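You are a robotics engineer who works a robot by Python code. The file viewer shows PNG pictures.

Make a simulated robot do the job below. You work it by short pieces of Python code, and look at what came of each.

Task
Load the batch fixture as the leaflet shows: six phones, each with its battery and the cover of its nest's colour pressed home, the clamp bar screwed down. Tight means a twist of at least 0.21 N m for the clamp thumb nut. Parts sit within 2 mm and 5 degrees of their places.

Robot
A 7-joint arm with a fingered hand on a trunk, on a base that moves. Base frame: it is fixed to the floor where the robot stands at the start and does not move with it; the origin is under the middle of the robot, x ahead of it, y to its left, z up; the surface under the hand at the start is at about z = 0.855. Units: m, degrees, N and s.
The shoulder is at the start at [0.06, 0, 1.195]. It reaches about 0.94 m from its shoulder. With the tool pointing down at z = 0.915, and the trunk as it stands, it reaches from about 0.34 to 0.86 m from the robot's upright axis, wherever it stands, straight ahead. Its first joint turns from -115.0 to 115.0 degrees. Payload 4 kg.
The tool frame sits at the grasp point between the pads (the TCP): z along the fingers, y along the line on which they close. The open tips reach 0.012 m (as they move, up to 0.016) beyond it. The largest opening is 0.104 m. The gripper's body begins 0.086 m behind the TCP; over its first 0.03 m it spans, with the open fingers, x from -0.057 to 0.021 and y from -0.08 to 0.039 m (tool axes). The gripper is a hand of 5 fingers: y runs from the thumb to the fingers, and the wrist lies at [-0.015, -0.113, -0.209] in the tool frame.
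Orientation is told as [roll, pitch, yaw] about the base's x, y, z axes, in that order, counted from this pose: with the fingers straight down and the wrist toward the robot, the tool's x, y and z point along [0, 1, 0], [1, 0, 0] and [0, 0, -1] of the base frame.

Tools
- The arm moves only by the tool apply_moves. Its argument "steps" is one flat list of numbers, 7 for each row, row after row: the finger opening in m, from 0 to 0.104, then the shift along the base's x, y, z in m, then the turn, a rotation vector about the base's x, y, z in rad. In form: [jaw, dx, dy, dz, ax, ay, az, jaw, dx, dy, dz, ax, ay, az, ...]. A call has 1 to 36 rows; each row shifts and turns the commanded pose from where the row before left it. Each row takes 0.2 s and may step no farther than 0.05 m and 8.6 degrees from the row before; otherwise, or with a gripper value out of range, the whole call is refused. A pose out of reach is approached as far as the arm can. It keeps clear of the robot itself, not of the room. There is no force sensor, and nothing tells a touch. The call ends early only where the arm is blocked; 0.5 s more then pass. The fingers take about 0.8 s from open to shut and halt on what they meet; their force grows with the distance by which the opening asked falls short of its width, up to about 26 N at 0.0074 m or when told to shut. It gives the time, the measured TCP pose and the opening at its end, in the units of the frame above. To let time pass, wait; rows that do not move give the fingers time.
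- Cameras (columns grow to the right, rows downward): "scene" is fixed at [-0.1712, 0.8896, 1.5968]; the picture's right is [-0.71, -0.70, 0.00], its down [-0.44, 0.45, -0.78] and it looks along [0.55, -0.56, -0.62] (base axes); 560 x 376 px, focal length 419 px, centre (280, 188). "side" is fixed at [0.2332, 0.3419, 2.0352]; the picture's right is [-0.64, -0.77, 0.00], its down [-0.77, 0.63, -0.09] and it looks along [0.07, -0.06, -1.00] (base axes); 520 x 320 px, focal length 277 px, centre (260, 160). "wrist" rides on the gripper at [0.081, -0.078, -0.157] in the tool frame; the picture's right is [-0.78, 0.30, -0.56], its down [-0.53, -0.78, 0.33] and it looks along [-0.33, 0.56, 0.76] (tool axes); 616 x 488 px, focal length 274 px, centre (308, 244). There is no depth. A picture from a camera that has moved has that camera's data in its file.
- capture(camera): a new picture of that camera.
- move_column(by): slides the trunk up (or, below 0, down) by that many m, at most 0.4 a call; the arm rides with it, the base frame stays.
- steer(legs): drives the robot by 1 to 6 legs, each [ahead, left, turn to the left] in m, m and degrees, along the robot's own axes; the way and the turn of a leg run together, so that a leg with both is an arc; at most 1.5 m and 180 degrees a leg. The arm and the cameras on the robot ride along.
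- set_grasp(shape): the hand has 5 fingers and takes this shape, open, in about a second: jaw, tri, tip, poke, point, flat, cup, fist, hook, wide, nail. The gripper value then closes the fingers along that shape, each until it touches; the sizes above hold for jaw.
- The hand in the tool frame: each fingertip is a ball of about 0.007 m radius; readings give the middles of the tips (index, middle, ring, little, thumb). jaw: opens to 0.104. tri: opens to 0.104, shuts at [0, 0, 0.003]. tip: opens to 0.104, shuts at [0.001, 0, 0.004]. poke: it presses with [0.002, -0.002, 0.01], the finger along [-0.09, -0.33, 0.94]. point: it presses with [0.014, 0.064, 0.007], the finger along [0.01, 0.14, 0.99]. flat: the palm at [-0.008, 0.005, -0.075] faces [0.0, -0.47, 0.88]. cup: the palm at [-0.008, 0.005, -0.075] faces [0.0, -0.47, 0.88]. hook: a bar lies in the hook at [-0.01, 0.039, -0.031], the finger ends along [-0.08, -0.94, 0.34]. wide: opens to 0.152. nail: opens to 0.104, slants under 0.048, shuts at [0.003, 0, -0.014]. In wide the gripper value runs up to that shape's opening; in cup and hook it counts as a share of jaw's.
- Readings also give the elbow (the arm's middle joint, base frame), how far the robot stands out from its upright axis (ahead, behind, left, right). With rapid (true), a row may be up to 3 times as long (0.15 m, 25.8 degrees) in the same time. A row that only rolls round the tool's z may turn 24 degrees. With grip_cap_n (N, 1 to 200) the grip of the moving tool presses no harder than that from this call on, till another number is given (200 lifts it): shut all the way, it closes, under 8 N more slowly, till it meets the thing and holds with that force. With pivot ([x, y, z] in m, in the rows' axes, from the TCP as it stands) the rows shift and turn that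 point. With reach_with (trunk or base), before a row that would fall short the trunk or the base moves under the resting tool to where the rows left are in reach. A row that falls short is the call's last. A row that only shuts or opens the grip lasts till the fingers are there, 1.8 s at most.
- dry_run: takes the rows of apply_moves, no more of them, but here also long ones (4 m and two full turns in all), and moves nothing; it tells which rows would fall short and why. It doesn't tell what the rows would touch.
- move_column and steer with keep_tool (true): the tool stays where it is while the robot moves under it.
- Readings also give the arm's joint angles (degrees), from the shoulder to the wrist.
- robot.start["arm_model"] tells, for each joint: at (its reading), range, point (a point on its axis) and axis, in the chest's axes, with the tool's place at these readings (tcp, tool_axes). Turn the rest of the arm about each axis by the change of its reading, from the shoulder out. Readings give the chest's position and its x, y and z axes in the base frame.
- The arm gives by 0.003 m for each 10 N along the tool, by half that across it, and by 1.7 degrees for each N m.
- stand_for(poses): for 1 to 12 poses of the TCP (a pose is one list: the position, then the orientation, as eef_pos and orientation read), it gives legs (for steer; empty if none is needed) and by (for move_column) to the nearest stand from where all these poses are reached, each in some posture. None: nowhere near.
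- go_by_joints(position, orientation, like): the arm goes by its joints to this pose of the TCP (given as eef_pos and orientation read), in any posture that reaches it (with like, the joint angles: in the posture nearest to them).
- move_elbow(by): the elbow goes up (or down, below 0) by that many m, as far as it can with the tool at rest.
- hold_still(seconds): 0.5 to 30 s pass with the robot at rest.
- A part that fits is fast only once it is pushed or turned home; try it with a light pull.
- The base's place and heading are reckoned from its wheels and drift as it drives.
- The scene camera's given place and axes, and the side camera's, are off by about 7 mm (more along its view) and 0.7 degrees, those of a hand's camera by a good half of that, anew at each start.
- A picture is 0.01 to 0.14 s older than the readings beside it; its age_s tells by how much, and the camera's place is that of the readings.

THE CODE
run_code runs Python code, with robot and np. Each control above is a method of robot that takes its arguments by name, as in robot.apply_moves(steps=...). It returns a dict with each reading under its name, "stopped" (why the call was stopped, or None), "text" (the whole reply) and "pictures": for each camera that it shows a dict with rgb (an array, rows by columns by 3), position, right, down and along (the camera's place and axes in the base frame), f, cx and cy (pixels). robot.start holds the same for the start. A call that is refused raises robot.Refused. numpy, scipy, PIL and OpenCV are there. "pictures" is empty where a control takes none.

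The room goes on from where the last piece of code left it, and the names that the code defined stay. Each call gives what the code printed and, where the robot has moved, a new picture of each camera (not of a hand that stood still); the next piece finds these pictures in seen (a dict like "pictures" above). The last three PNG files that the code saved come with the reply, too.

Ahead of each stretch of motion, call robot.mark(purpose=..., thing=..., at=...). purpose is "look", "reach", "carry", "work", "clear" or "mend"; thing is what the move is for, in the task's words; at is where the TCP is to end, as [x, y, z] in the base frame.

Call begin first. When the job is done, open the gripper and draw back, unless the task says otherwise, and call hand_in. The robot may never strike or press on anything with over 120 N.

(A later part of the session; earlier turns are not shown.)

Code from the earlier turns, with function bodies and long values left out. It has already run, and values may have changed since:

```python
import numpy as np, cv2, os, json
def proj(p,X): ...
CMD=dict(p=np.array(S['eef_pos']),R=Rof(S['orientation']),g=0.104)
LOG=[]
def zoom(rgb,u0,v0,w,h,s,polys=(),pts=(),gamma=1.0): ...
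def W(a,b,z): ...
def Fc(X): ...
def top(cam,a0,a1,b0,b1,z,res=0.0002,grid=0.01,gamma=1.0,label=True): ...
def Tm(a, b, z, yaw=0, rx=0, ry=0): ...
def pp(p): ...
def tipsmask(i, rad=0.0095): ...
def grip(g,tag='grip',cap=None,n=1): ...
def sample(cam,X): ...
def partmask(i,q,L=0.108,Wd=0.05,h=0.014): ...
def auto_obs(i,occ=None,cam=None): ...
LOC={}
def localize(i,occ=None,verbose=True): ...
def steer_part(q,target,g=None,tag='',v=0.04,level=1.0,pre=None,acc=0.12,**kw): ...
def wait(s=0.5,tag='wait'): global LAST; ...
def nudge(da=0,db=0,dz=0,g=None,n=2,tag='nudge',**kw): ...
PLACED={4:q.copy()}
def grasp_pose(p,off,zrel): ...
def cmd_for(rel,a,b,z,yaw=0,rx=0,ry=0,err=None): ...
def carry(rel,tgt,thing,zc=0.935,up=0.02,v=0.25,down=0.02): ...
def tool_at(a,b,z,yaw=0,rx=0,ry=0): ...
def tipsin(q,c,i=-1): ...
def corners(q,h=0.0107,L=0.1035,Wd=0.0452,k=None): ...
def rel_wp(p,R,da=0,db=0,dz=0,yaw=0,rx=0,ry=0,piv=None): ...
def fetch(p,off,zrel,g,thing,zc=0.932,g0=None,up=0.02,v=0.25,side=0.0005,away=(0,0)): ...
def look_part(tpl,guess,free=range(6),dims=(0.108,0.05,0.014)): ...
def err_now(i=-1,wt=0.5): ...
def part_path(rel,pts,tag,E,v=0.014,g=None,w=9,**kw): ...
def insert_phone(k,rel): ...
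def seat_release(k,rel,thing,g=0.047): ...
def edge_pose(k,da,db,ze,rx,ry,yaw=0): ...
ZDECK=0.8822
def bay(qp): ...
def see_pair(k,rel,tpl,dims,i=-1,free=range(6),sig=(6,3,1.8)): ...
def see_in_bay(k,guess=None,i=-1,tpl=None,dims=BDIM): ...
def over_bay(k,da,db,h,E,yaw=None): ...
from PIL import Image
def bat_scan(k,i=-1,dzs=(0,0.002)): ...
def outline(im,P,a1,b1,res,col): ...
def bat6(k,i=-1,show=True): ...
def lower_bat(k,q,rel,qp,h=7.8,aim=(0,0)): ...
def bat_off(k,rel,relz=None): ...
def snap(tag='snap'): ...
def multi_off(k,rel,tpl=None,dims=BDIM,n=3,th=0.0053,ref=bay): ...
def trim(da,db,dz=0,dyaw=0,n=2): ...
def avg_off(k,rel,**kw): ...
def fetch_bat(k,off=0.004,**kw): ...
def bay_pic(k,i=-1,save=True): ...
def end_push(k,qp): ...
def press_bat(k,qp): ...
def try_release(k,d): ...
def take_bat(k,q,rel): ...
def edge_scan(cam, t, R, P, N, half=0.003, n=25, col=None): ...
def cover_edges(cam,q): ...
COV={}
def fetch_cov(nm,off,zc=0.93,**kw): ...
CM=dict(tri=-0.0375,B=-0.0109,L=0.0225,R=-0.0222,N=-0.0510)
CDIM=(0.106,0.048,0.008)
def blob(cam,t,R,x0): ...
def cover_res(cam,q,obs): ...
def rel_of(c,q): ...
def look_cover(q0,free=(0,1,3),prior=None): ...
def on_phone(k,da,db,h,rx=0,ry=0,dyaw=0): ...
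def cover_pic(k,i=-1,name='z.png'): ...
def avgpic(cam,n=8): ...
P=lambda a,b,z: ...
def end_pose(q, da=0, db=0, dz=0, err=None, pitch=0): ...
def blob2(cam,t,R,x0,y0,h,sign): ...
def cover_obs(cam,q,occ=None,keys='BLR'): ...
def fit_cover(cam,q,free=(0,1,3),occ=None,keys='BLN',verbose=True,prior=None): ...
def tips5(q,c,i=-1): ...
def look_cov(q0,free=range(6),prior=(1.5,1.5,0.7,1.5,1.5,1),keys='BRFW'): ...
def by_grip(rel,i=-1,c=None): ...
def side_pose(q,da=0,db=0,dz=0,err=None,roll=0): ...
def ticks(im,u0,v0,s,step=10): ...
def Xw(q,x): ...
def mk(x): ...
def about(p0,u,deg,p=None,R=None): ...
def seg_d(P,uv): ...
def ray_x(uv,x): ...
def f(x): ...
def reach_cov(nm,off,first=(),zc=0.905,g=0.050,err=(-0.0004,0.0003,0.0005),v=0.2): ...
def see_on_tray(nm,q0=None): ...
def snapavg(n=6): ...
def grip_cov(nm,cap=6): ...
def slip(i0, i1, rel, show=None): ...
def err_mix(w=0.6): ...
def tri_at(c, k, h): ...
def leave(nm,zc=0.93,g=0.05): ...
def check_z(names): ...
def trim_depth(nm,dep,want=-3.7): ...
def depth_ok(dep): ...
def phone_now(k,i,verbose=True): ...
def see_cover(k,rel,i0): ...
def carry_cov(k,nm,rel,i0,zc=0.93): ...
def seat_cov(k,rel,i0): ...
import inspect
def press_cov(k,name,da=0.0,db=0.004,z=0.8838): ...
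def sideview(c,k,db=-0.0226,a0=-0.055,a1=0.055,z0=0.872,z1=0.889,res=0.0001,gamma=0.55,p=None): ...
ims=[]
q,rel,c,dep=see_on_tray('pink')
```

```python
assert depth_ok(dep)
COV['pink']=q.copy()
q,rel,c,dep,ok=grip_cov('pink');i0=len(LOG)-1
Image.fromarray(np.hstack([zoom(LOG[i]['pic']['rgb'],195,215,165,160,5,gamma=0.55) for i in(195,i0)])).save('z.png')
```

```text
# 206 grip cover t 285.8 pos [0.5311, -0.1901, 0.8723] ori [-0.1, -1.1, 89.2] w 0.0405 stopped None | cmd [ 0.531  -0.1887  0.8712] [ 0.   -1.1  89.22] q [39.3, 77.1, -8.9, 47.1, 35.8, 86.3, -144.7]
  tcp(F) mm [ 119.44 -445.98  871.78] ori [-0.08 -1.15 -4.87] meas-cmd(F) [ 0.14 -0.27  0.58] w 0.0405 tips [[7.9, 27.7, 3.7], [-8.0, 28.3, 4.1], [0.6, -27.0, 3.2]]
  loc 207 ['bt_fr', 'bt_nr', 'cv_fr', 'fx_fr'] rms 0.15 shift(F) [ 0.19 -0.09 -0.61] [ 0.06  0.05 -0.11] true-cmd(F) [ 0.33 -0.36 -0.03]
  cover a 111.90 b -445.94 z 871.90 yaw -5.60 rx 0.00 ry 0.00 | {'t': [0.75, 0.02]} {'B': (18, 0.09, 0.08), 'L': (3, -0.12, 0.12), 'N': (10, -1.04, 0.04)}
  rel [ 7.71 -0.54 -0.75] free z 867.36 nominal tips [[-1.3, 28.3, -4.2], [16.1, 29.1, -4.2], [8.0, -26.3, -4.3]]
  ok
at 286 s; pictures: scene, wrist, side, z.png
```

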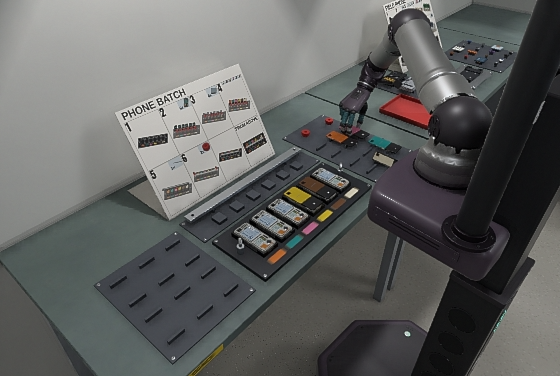

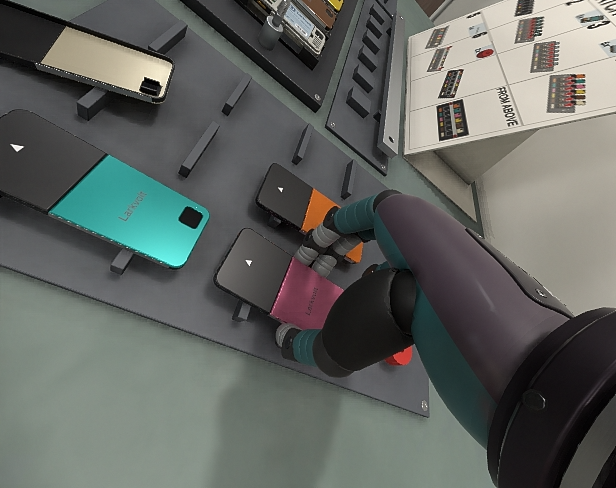

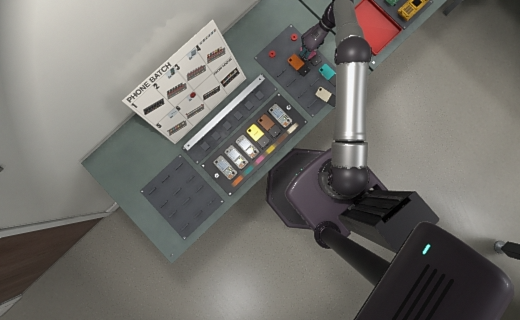

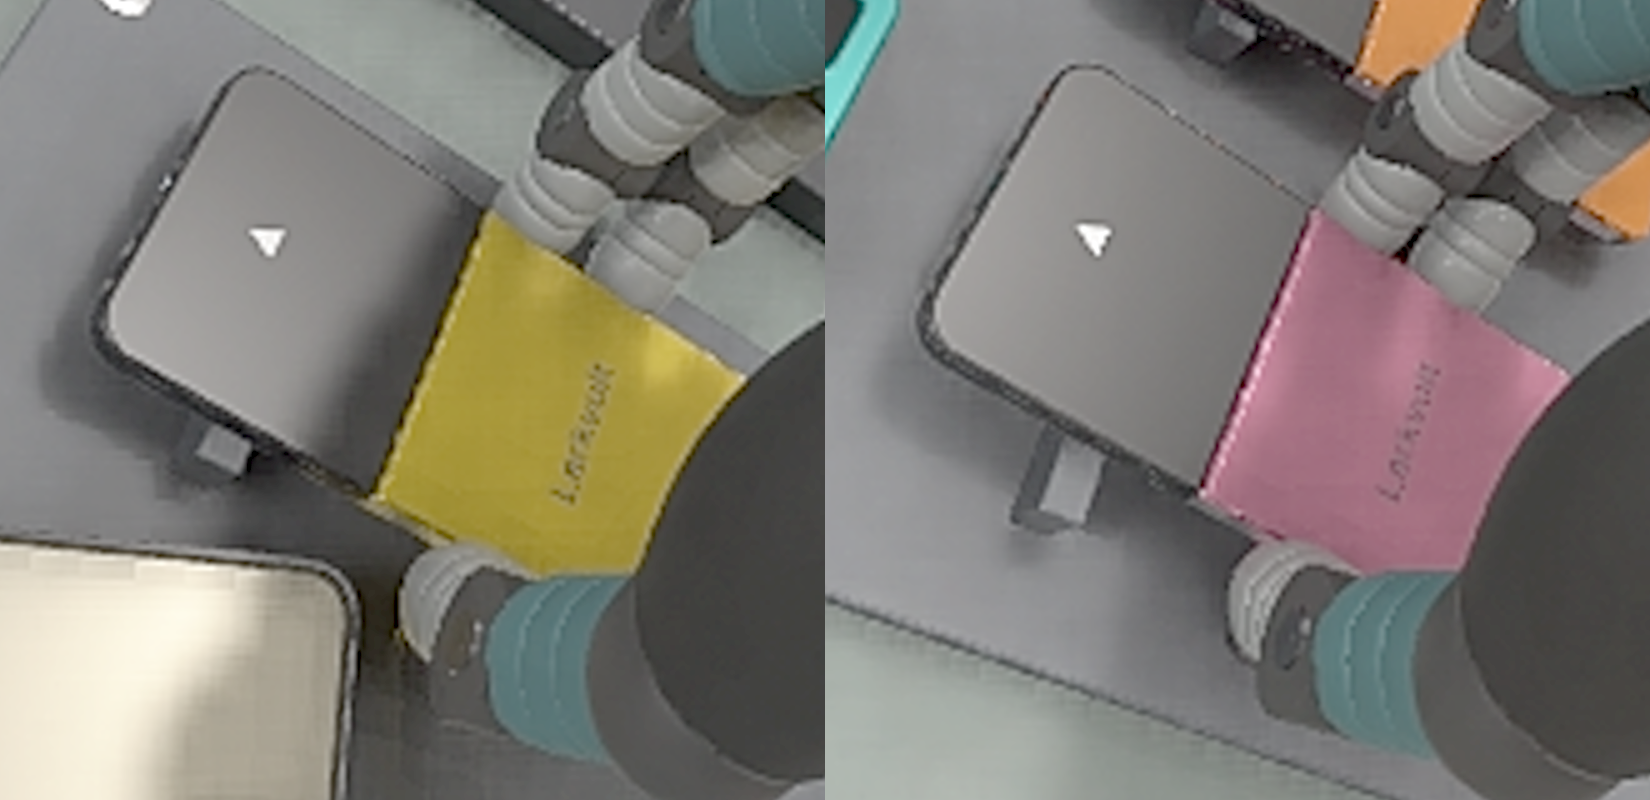

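```python
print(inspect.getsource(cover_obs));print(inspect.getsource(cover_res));print(CM,CDIM)
for i in (205,207):
    c_=LOC[i];print(i)
    for keys in ('BL','BLN','BLND','BLNW','BLD'):
        fit_cover(c_,COV['pink'],free=(0,1,3),occ=tipsmask(i),keys=keys)
    fit_cover(c_,COV['pink'],free=(0,1,3,4,5),occ=tipsmask(i),keys='BLND')
slip(205,207,rel)
Image.fromarray(np.hstack([zoom(LOG[i]['pic']['rgb'],205,220,125,125,7,gamma=0.55) for i in(205,207)])).save('z.png')
```

```text
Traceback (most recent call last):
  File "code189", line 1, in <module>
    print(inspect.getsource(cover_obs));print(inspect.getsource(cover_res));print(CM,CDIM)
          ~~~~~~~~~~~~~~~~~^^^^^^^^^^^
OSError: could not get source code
at 286 s; pictures: none, as the robot has not moved
```

```python
print(CM,CDIM)
for i in (205,207):
    c_=LOC[i];print(i)
    for keys in ('BL','BLN','BLND','BLNW','BLD'):
        fit_cover(c_,COV['pink'],free=(0,1,3),occ=tipsmask(i),keys=keys)
    fit_cover(c_,COV['pink'],free=(0,1,3,4,5),occ=tipsmask(i),keys='BLND')
slip(205,207,rel)
Image.fromarray(np.hstack([zoom(LOG[i]['pic']['rgb'],205,220,125,125,7,gamma=0.55) for i in(205,207)])).save('z.png')
```

```text
{'tri': -0.0375, 'B': -0.0109, 'L': 0.0226, 'R': -0.0222, 'N': -0.051, 'F': 0.0513, 'Rs': -0.0225, 'wa': 0.0422, 'wb': 0.0107} (0.106, 0.048, 0.008)
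205
  cover a 112.67 b -445.67 z 871.90 yaw -5.15 rx 0.00 ry 0.00 | {'t': [0.05, 0.01]} {'B': (20, 0.05, 0.13), 'L': (5, -0.07, 0.16)}
  cover a 112.75 b -445.70 z 871.90 yaw -5.15 rx 0.00 ry 0.00 | {'t': [-0.01, 0.01]} {'B': (20, 0.14, 0.13), 'L': (5, -0.07, 0.15), 'N': (12, -0.2, 0.06)}
  cover a 112.74 b -445.72 z 871.90 yaw -5.10 rx 0.00 ry 0.00 | {'t': [-0.02, 0.06]} {'B': (20, 0.14, 0.13), 'L': (5, -0.07, 0.16), 'N': (12, -0.2, 0.06), 'D': (3, -1.04, 0.09)}
  cover a 112.75 b -445.70 z 871.90 yaw -5.15 rx 0.00 ry 0.00 | {'t': [-0.01, 0.01]} {'B': (20, 0.14, 0.13), 'L': (5, -0.07, 0.15), 'N': (12, -0.2, 0.06)}
  cover a 112.67 b -445.70 z 871.90 yaw -5.11 rx 0.00 ry 0.00 | {'t': [0.05, 0.06]} {'B': (20, 0.05, 0.13), 'L': (5, -0.07, 0.16), 'D': (3, -1.05, 0.1)}
  cover a 112.71 b -445.71 z 871.90 yaw -4.97 rx 0.21 ry 0.35 | {'t': [-0.05, 0.01]} {'B': (20, 0.07, 0.12), 'L': (6, 0.03, 0.19), 'N': (10, -0.15, 0.08), 'D': (6, -0.06, 0.21)}
207
  cover a 111.82 b -445.94 z 871.90 yaw -5.60 rx 0.00 ry 0.00 | {'t': [0.83, 0.02]} {'B': (18, 0.01, 0.08), 'L': (3, -0.09, 0.13)}
  cover a 111.90 b -445.94 z 871.90 yaw -5.60 rx 0.00 ry 0.00 | {'t': [0.75, 0.02]} {'B': (18, 0.09, 0.08), 'L': (3, -0.12, 0.12), 'N': (10, -1.04, 0.04)}
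  cover a 111.90 b -445.96 z 871.90 yaw -5.60 rx 0.00 ry 0.00 | {'t': [0.75, 0.04]} {'B': (18, 0.09, 0.08), 'L': (3, -0.1, 0.11), 'N': (10, -1.04, 0.04), 'D': (2, -1.31, 0.3)}
  cover a 111.90 b -445.94 z 871.90 yaw -5.60 rx 0.00 ry 0.00 | {'t': [0.75, 0.02]} {'B': (18, 0.09, 0.08), 'L': (3, -0.12, 0.12), 'N': (10, -1.04, 0.04)}
  cover a 111.82 b -445.92 z 871.90 yaw -5.58 rx 0.00 ry 0.00 | {'t': [0.83, 0.02]} {'B': (18, 0.01, 0.08), 'L': (3, -0.13, 0.12), 'D': (2, -0.36, 0.6)}
  cover a 112.82 b -446.01 z 871.90 yaw -5.42 rx -0.17 ry 0.31 | {'t': [-0.2, -0.0]} {'B': (18, -0.03, 0.11), 'L': (4, 0.03, 0.13), 'N': (10, -0.05, 0.04), 'D': (6, 0.03, 0.1)}
  triangle px [[249.84, 261.69], [248.91, 262.3]] shift [-0.93  0.61]
at 286 s; pictures: z.png
```

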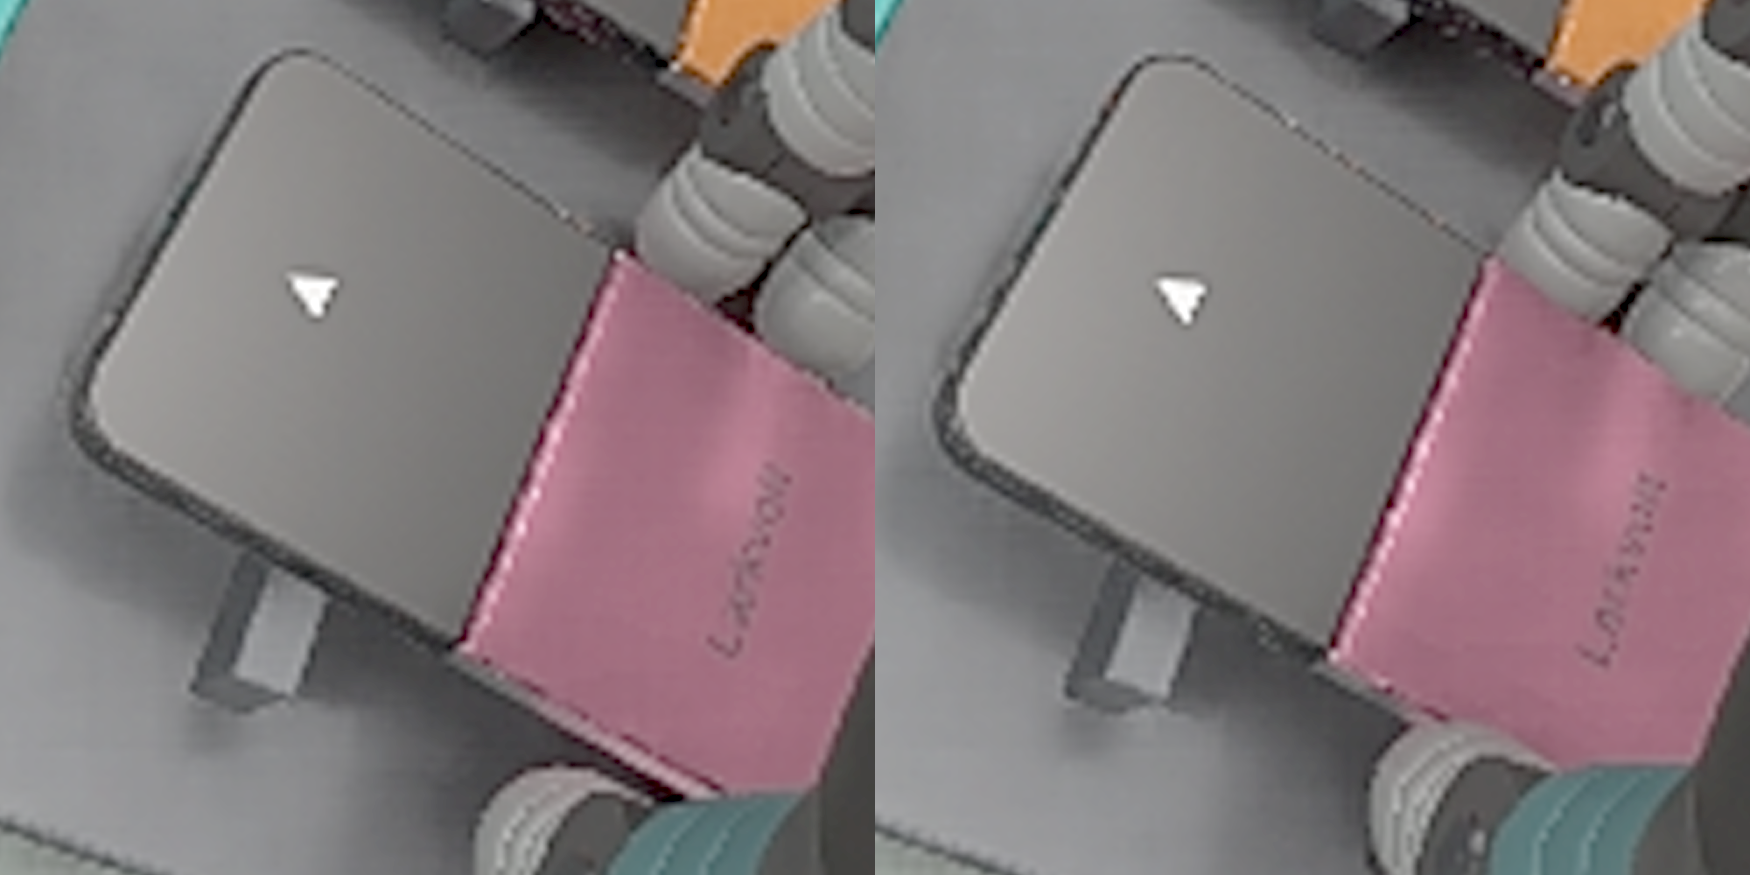

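```python
c=LOC[207];q=np.array([0.11272,-0.4460,0.8717,-5.45,0,0])
q=fit_cover(c,q,free=(0,1),occ=tipsmask(207),keys='LN');rel=rel_of(c,q);i0=207;print((rel[0]*1e3).round(2))
off,s,c,g=carry_cov(2,'pink',rel,i0)
q=fit_cover(c,g,free=(0,1,3),keys='BLND',occ=tipsmask(-1));slip(i0,len(LOG)-1,rel,show='z.png')
print('yellow',[tri_at(c,3,h) for h in (1,2,3)])
```

```text
cover a 112.93 b -445.86 z 871.70 yaw -5.45 rx 0.00 ry 0.00 | {'t': [-0.19, 0.05]} {'L': (3, -0.2, 0.14), 'N': (10, -0.04, 0.04)}
[ 6.69 -0.37 -0.54]
# 208 over pink cover t 291.3 pos [0.3963, 0.2798, 0.8904] ori [1.1, -4.5, 94.5] w 0.0405 stopped None | cmd [0.3978 0.2801 0.8899] [ 1.26 -4.22 94.62] q [6.2, 48.7, 12.2, 117.8, 65.1, 36.2, -153.1]
  tcp(F) mm [ 18.48  31.29 890.25] ori [ 1.05 -4.53  0.42] meas-cmd(F) [-1.17 -0.05  0.31] w 0.0405 tips [[7.9, 27.7, 3.7], [-8.0, 28.3, 4.1], [0.6, -27.0, 3.2]]
  loc 209 ['L0', 'L1', 'L2', 'L3', 'fx_nl', 'ph_nr'] rms 0.08 shift(F) [0.75 0.24 0.95] [-0.    0.   -0.01] true-cmd(F) [-0.43  0.18  1.26]
  by grip: off [ 1.68 -1.8   9.63] [-0.14  3.31  1.1 ]
  triangle px [[248.94, 262.31], [249.66, 261.6]] shift [ 0.72 -0.71]
  cover a 12.45 b 31.60 z 891.83 yaw -0.37 rx 3.31 ry 1.10 | {'t': [0.13, -0.02]} {'B': (18, 0.01, 0.22), 'L': (3, -0.18, 0.19), 'N': (11, 1.02, 0.82), 'D': (15, 0.07, 0.21)}
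  triangle px [[248.94, 262.31], [249.66, 261.6]] shift [ 0.72 -0.71]
yellow [array([ 0.04, -0.33]), array([-0.15, -0.51]), array([-0.34, -0.67])]
at 291 s; pictures: scene, wrist, side, z.png
```

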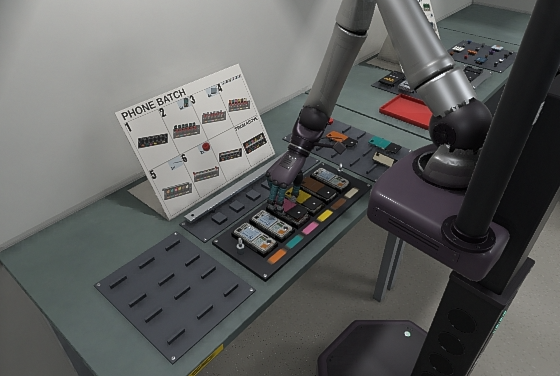

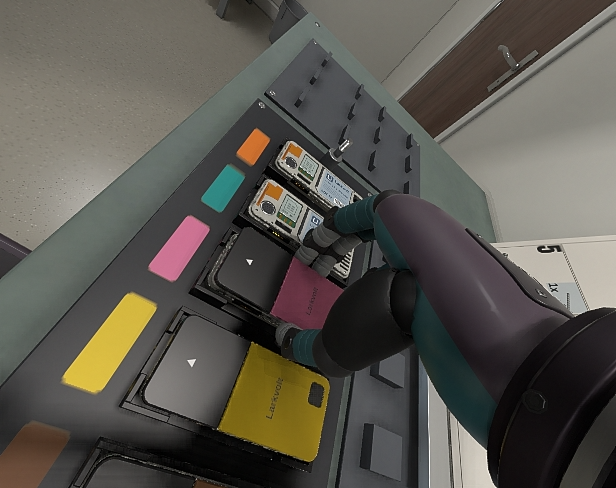

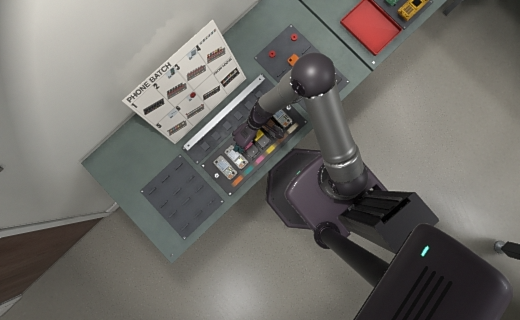

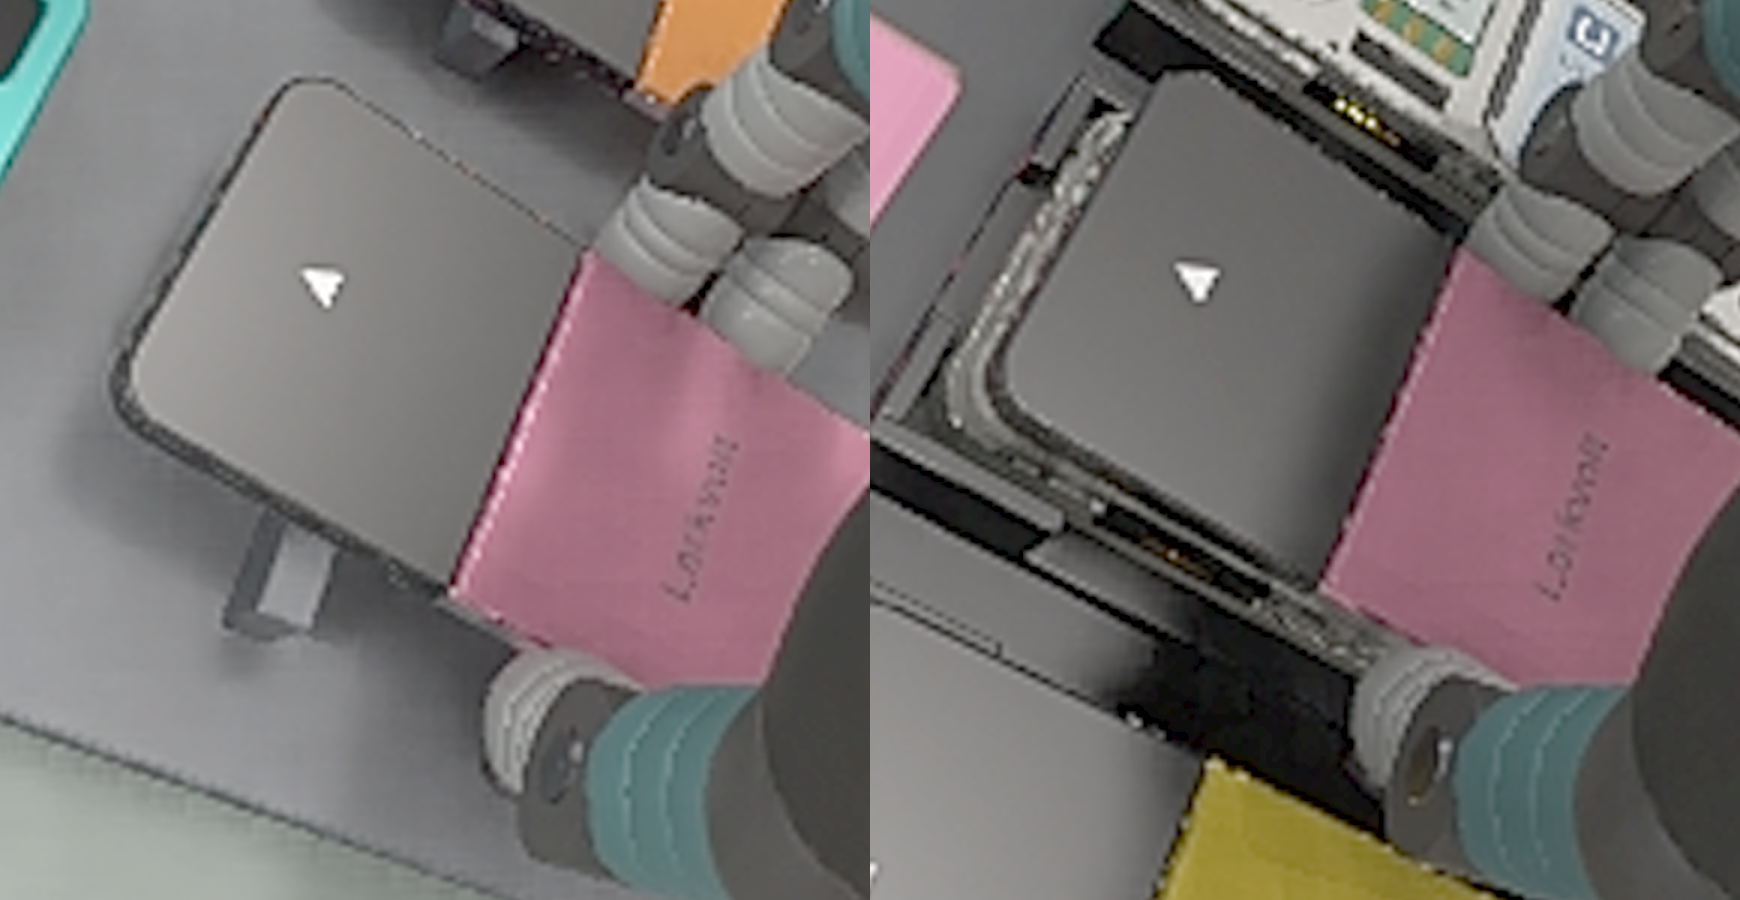

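```python
rel=rel_of(c,q);i0=len(LOG)-1
off,s,c,g=seat_cov(2,rel,i0)
cover_pic(2);
```

```text
# 210 seat cover t 293.4 pos [0.3955, 0.281, 0.884] ori [0.0, -1.5, 95.0] w 0.0406 stopped None | cmd [0.3957 0.2816 0.8834] [ 0.   -1.2  95.11] q [4.8, 48.6, 12.7, 118.7, 66.1, 32.0, -153.8]
  tcp(F) mm [ 17.58  32.6  883.89] ori [-0.03 -1.5   0.88] meas-cmd(F) [-0.16 -0.38  0.48] w 0.0406 tips [[7.9, 27.7, 3.7], [-8.3, 27.3, 4.4], [1.0, -28.0, 2.4]]
  loc 211 ['L0', 'L1', 'L2', 'L3', 'fx_nl', 'ph_nr'] rms 0.08 shift(F) [-0.36 -0.    0.32] [-0.03 -0.    0.02] true-cmd(F) [-0.52 -0.38  0.79]
  by grip: off [-0.46 -0.21  2.51] [-0.15  0.27 -0.03]
  triangle px [[249.66, 261.6], [249.34, 261.17]] shift [-0.32 -0.43]
at 293 s; pictures: scene, wrist, side, z.png
```

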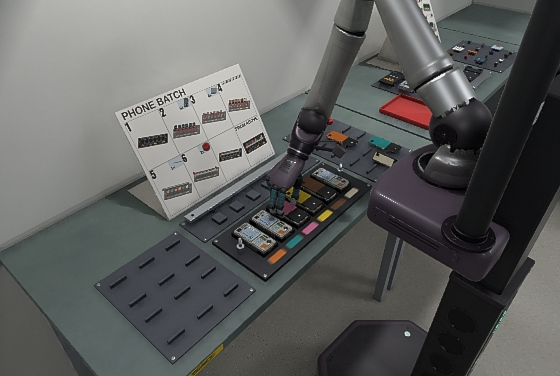

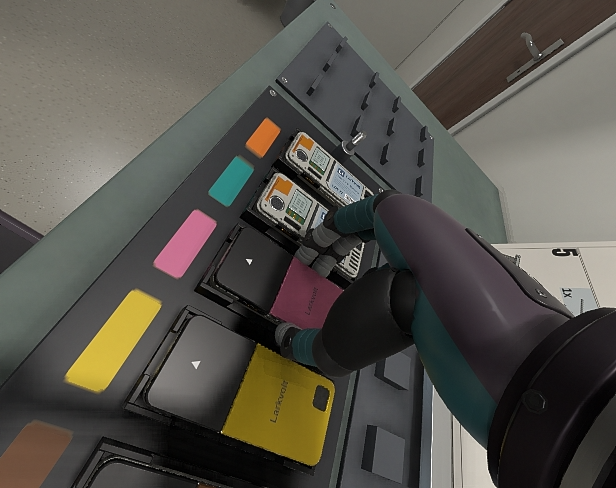

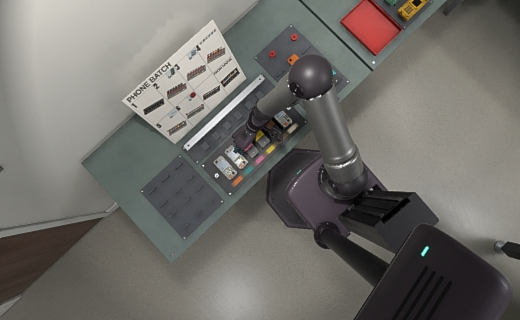

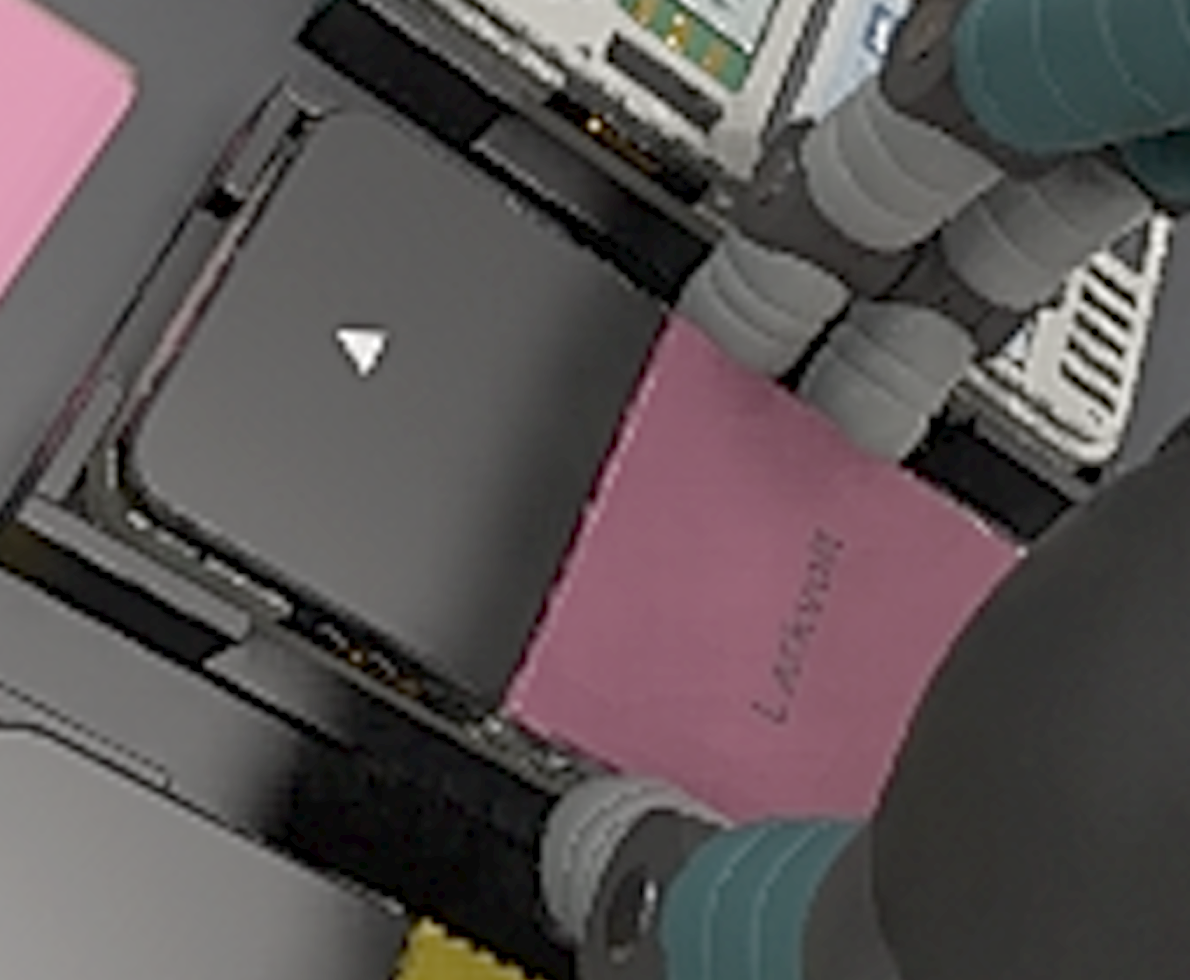

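```python
def release_cov(k):
    i1=len(LOG)-1;p=PLACED[k];print('  held',[tri_at(LOC[i1],k,h) for h in(1,2,3)])
    grip(0.049,'release');snapavg(4)
    c=localize(-1,partmask(-1,np.r_[p[0],p[1],0.8845,p[3],0,0],*CDIM))
    print('  triangle',[tri_at(c,k,h) for h in(1,2,3)]);slip(i1,len(LOG)-1,rel)
    q=fit_cover(c,np.r_[p[0],p[1],0.8845,p[3],0,0],free=(0,1,3),keys='BLND',occ=tipsmask(-1))
    ims=[top(LOC[i],PLACED[kk][0]-0.065,PLACED[kk][0]+0.015,PLACED[kk][1]-0.034,PLACED[kk][1]+0.034,ZDECK+0.001,res=0.00015,grid=0,gamma=0.55) for kk,i in ((3,201),(k,i1),(k,len(LOG)-1))]
    Image.fromarray(np.hstack(ims)).save('z.png');return q
q=release_cov(2)
```

```text
held [array([-0.31,  0.77]), array([-0.54,  0.26]), array([-0.77, -0.27])]
# 212 release t 294.8 pos [0.3955, 0.2811, 0.8842] ori [-0.1, -1.4, 95.0] w 0.0486 stopped None | cmd [0.3957 0.2816 0.8834] [ 0.   -1.2  95.11] q [4.7, 48.5, 12.8, 118.7, 66.1, 32.0, -153.8]
  tcp(F) mm [ 17.59  32.7  884.1 ] ori [-0.11 -1.43  0.88] meas-cmd(F) [-0.14 -0.27  0.68] w 0.0486 tips [[8.9, 31.7, 4.1], [-8.5, 32.6, 3.6], [0.8, -32.1, 3.1]]
  loc 213 ['L0', 'L1', 'L2', 'L3', 'fx_nl', 'ph_nr'] rms 0.10 shift(F) [-0.34 -0.01  0.4 ] [-0.03 -0.    0.06] true-cmd(F) [-0.48 -0.29  1.07]
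  triangle [array([-0.52, -0.14]), array([-0.75, -0.67]), array([-0.98, -1.18])]
  triangle px [[249.34, 261.17], [248.21, 262.3]] shift [-1.13  1.13]
  cover a 10.01 b 32.07 z 884.50 yaw -0.37 rx 0.00 ry 0.00 | {'t': [0.04, -0.4]} {'B': (20, 0.12, 0.21), 'L': (6, 0.03, 0.33), 'N': (12, -0.2, 0.19), 'D': (15, 1.55, 0.81)}
at 295 s; pictures: scene, wrist, side, z.png
```

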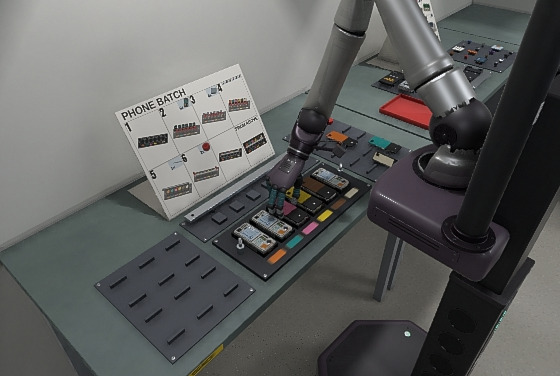

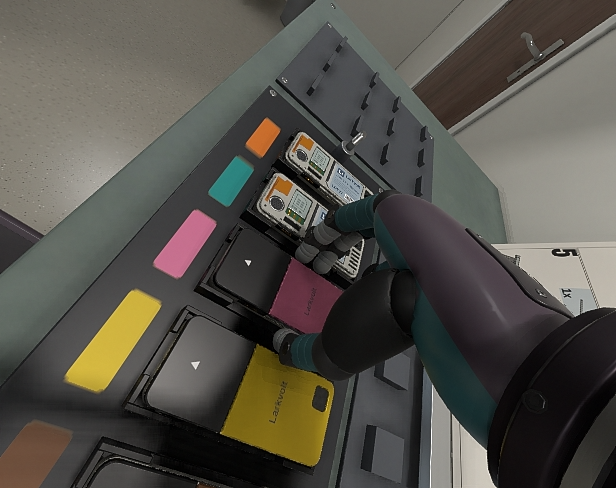

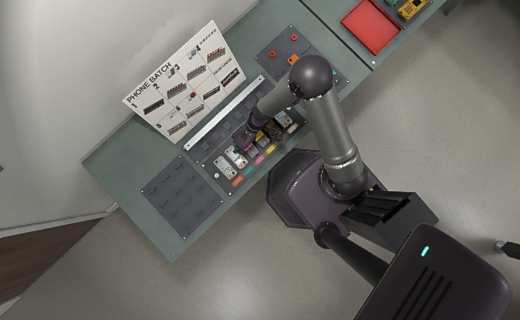

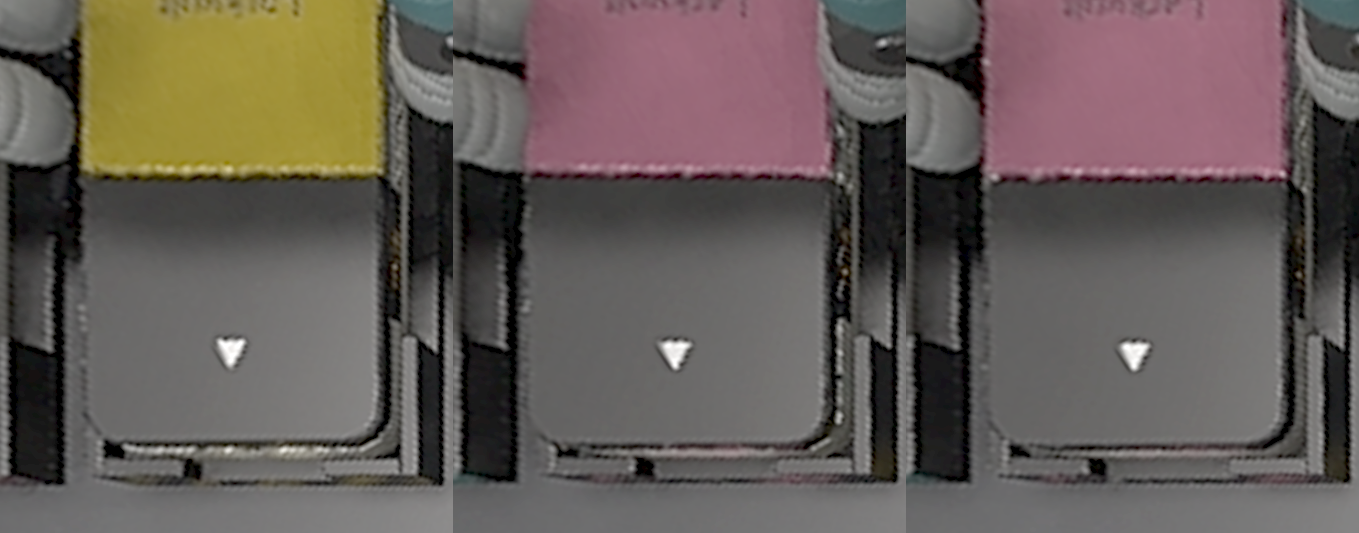

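```python
def leave_open(nm,zc=0.93,g=0.05):
    c0=CMD['p'];u=(W(*COV[nm][:3])-c0)*[1,1,0];u/=np.linalg.norm(u)
    return [(np.r_[c0[:2],0.908],CMD['R'],g),(np.r_[(c0+u*0.015)[:2],zc],CMD['R'],g)]
q=fit_cover(LOC[205],COV['teal'],free=(0,1,3),keys='BLNW')
COV['teal']=np.r_[(q[:2]+COV['teal'][:2])/2,q[2],q[3],0,0];print(pp(COV['teal']))
q,rel,c,dep=reach_cov('teal',0.006,first=leave_open('teal'),zc=0.93,err=(-0.0002,-0.0003,0.0003))
snapavg(4);q,rel,c,dep=see_on_tray('teal')
```

```text
cover a -8.13 b -445.49 z 871.90 yaw -0.49 rx 0.00 ry 0.00 | {'t': [-0.09, 1.47], 'W': [-1.38, 1.51]} {'B': (20, 0.01, 0.25), 'L': (26, -0.02, 0.11), 'N': (4, 0.48, 1.02)}
a -8.62 b -443.89 z 871.90 yaw -0.49 rx 0.00 ry 0.00
# 214 at teal cover t 299.7 pos [0.4093, -0.1958, 0.8724] ori [-0.2, -1.5, 93.5] w 0.0501 stopped None | cmd [ 0.4094 -0.1951  0.8714] [-0.   -1.1  93.58] q [43.5, 67.3, -13.2, 70.5, 33.3, 80.1, -162.9]
  tcp(F) mm [  -1.98 -444.49  872.12] ori [-0.23 -1.46 -0.54] meas-cmd(F) [ 0.44 -1.04  0.72] w 0.0501 tips [[8.9, 31.8, 4.0], [-9.3, 32.1, 4.5], [0.3, -32.4, 2.5]]
  loc 214 ['L2', 'L3', 'L4', 'L5', 'cv_nl', 'cv_nr', 'fx_fr', 'fx_nr'] rms 0.10 shift(F) [-0.28 -0.69 -0.24] [ 0.    0.02 -0.04] true-cmd(F) [ 0.16 -1.73  0.48]
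  cover a -9.59 b -446.91 z 871.90 yaw 1.57 rx 0.00 ry 0.00 | {'t': [0.16, 3.98]} {'B': (20, 0.24, 0.2), 'L': (6, 0.02, 0.47), 'N': (12, -0.52, 0.37)}
  rel [ 7.32 -1.81 -0.09] free z 868.69 nominal tips [[-0.1, 33.7, -3.3], [17.3, 33.4, -3.3], [6.2, -30.8, -3.8]]
  loc 215 ['L2', 'L3', 'L4', 'L5', 'cv_nl', 'cv_nr', 'fx_fr', 'fx_nr'] rms 0.11 shift(F) [-0.28 -0.69 -0.26] [ 0.    0.02 -0.04] true-cmd(F) [ 0.16 -1.73  0.47]
  cover a -9.59 b -446.92 z 871.90 yaw 1.54 rx 0.00 ry 0.00 | {'t': [0.16, 3.96]} {'B': (20, 0.25, 0.21), 'L': (6, 0.02, 0.47), 'N': (12, -0.52, 0.37)}
  rel [ 7.32 -1.82 -0.1 ] free z 868.75 nominal tips [[-0.1, 33.7, -3.4], [17.3, 33.4, -3.3], [6.2, -30.7, -3.9]]
at 300 s; pictures: scene, wrist, side
```

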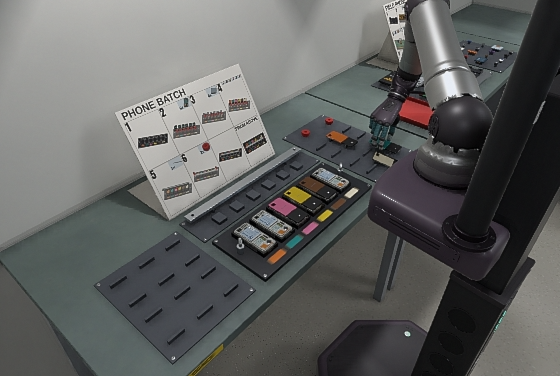

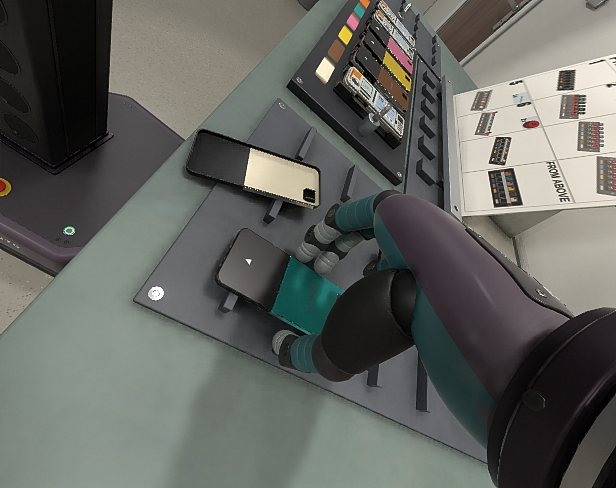

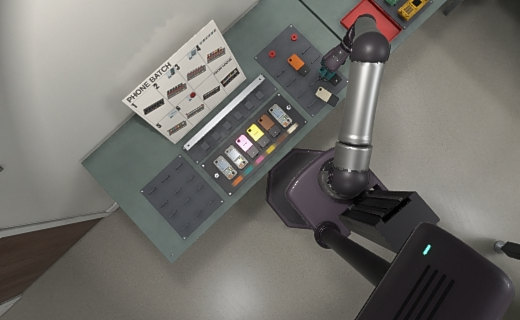

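```python
c=LOC[215]
for y0 in (-4,-2,0):
  for b0 in (-0.445,-0.443):
    fit_cover(c,[-0.0092,b0,0.8719,y0,0,0],free=(0,1,3),occ=tipsmask(215),keys='BLND')
Image.fromarray(np.hstack([top(LOC[215],-0.07,0.05,-0.485,-0.40,0.8719,res=0.00013,gamma=0.6),top(LOC[205],-0.07,0.05,-0.485,-0.40,0.8719,res=0.00013,gamma=0.6)])).save('z.png')
```

```text
cover a -9.53 b -445.81 z 871.90 yaw -0.63 rx 0.00 ry 0.00 | {'t': [-0.01, 1.44]} {'B': (20, 0.42, 0.43), 'L': (6, -0.12, 0.15), 'N': (12, -0.48, 0.52), 'D': (15, 0.05, 0.18)}
  cover a -9.53 b -445.81 z 871.90 yaw -0.62 rx 0.00 ry 0.00 | {'t': [-0.0, 1.45]} {'B': (20, 0.42, 0.43), 'L': (6, -0.14, 0.15), 'N': (12, -0.48, 0.52), 'D': (15, 0.05, 0.19)}
  cover a -9.55 b -445.81 z 871.90 yaw -0.62 rx 0.00 ry 0.00 | {'t': [-0.01, 1.43]} {'B': (20, 0.4, 0.43), 'L': (6, -0.13, 0.15), 'N': (12, -0.5, 0.52), 'D': (15, 0.02, 0.18)}
  cover a -9.54 b -445.80 z 871.90 yaw -0.60 rx 0.00 ry 0.00 | {'t': [-0.01, 1.43]} {'B': (20, 0.41, 0.43), 'L': (6, -0.13, 0.15), 'N': (12, -0.49, 0.52), 'D': (15, 0.02, 0.16)}
  cover a -9.54 b -445.81 z 871.90 yaw -0.63 rx 0.00 ry 0.00 | {'t': [-0.01, 1.44]} {'B': (20, 0.4, 0.43), 'L': (6, -0.13, 0.15), 'N': (12, -0.49, 0.52), 'D': (15, 0.04, 0.18)}
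  cover a -9.52 b -445.77 z 871.90 yaw -0.54 rx 0.00 ry 0.00 | {'t': [-0.02, 1.47]} {'B': (20, 0.5, 0.42), 'L': (5, -0.1, 0.07), 'N': (12, -0.46, 0.53), 'D': (15, 0.03, 0.16)}
at 300 s; pictures: z.png
```

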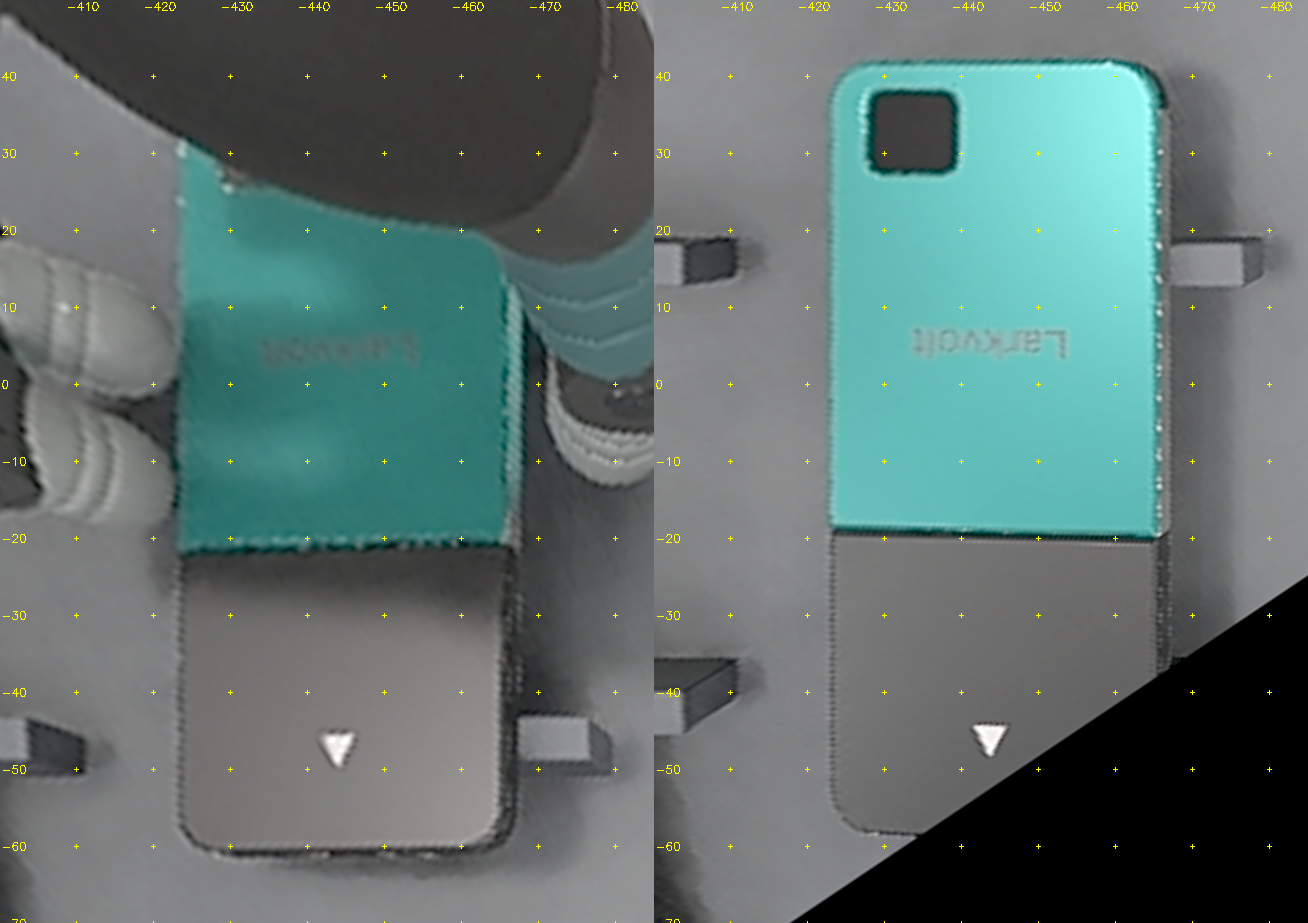

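```python
def tv(i,q,z=0.8719): return top(LOC[i],q[0]-0.06,q[0]+0.06,q[1]-0.03,q[1]+0.03,z,res=0.00015,gamma=0.6,grid=0.01)
ims=[tv(215,(-0.0092,-0.444)),tv(205,(0.1127,-0.4457)),tv(193,(-0.01456,-0.29965)),tv(211,PLACED[3],0.8842)]
Image.fromarray(np.hstack(ims)).save('z.png')
```

```text
at 300 s; pictures: z.png
```

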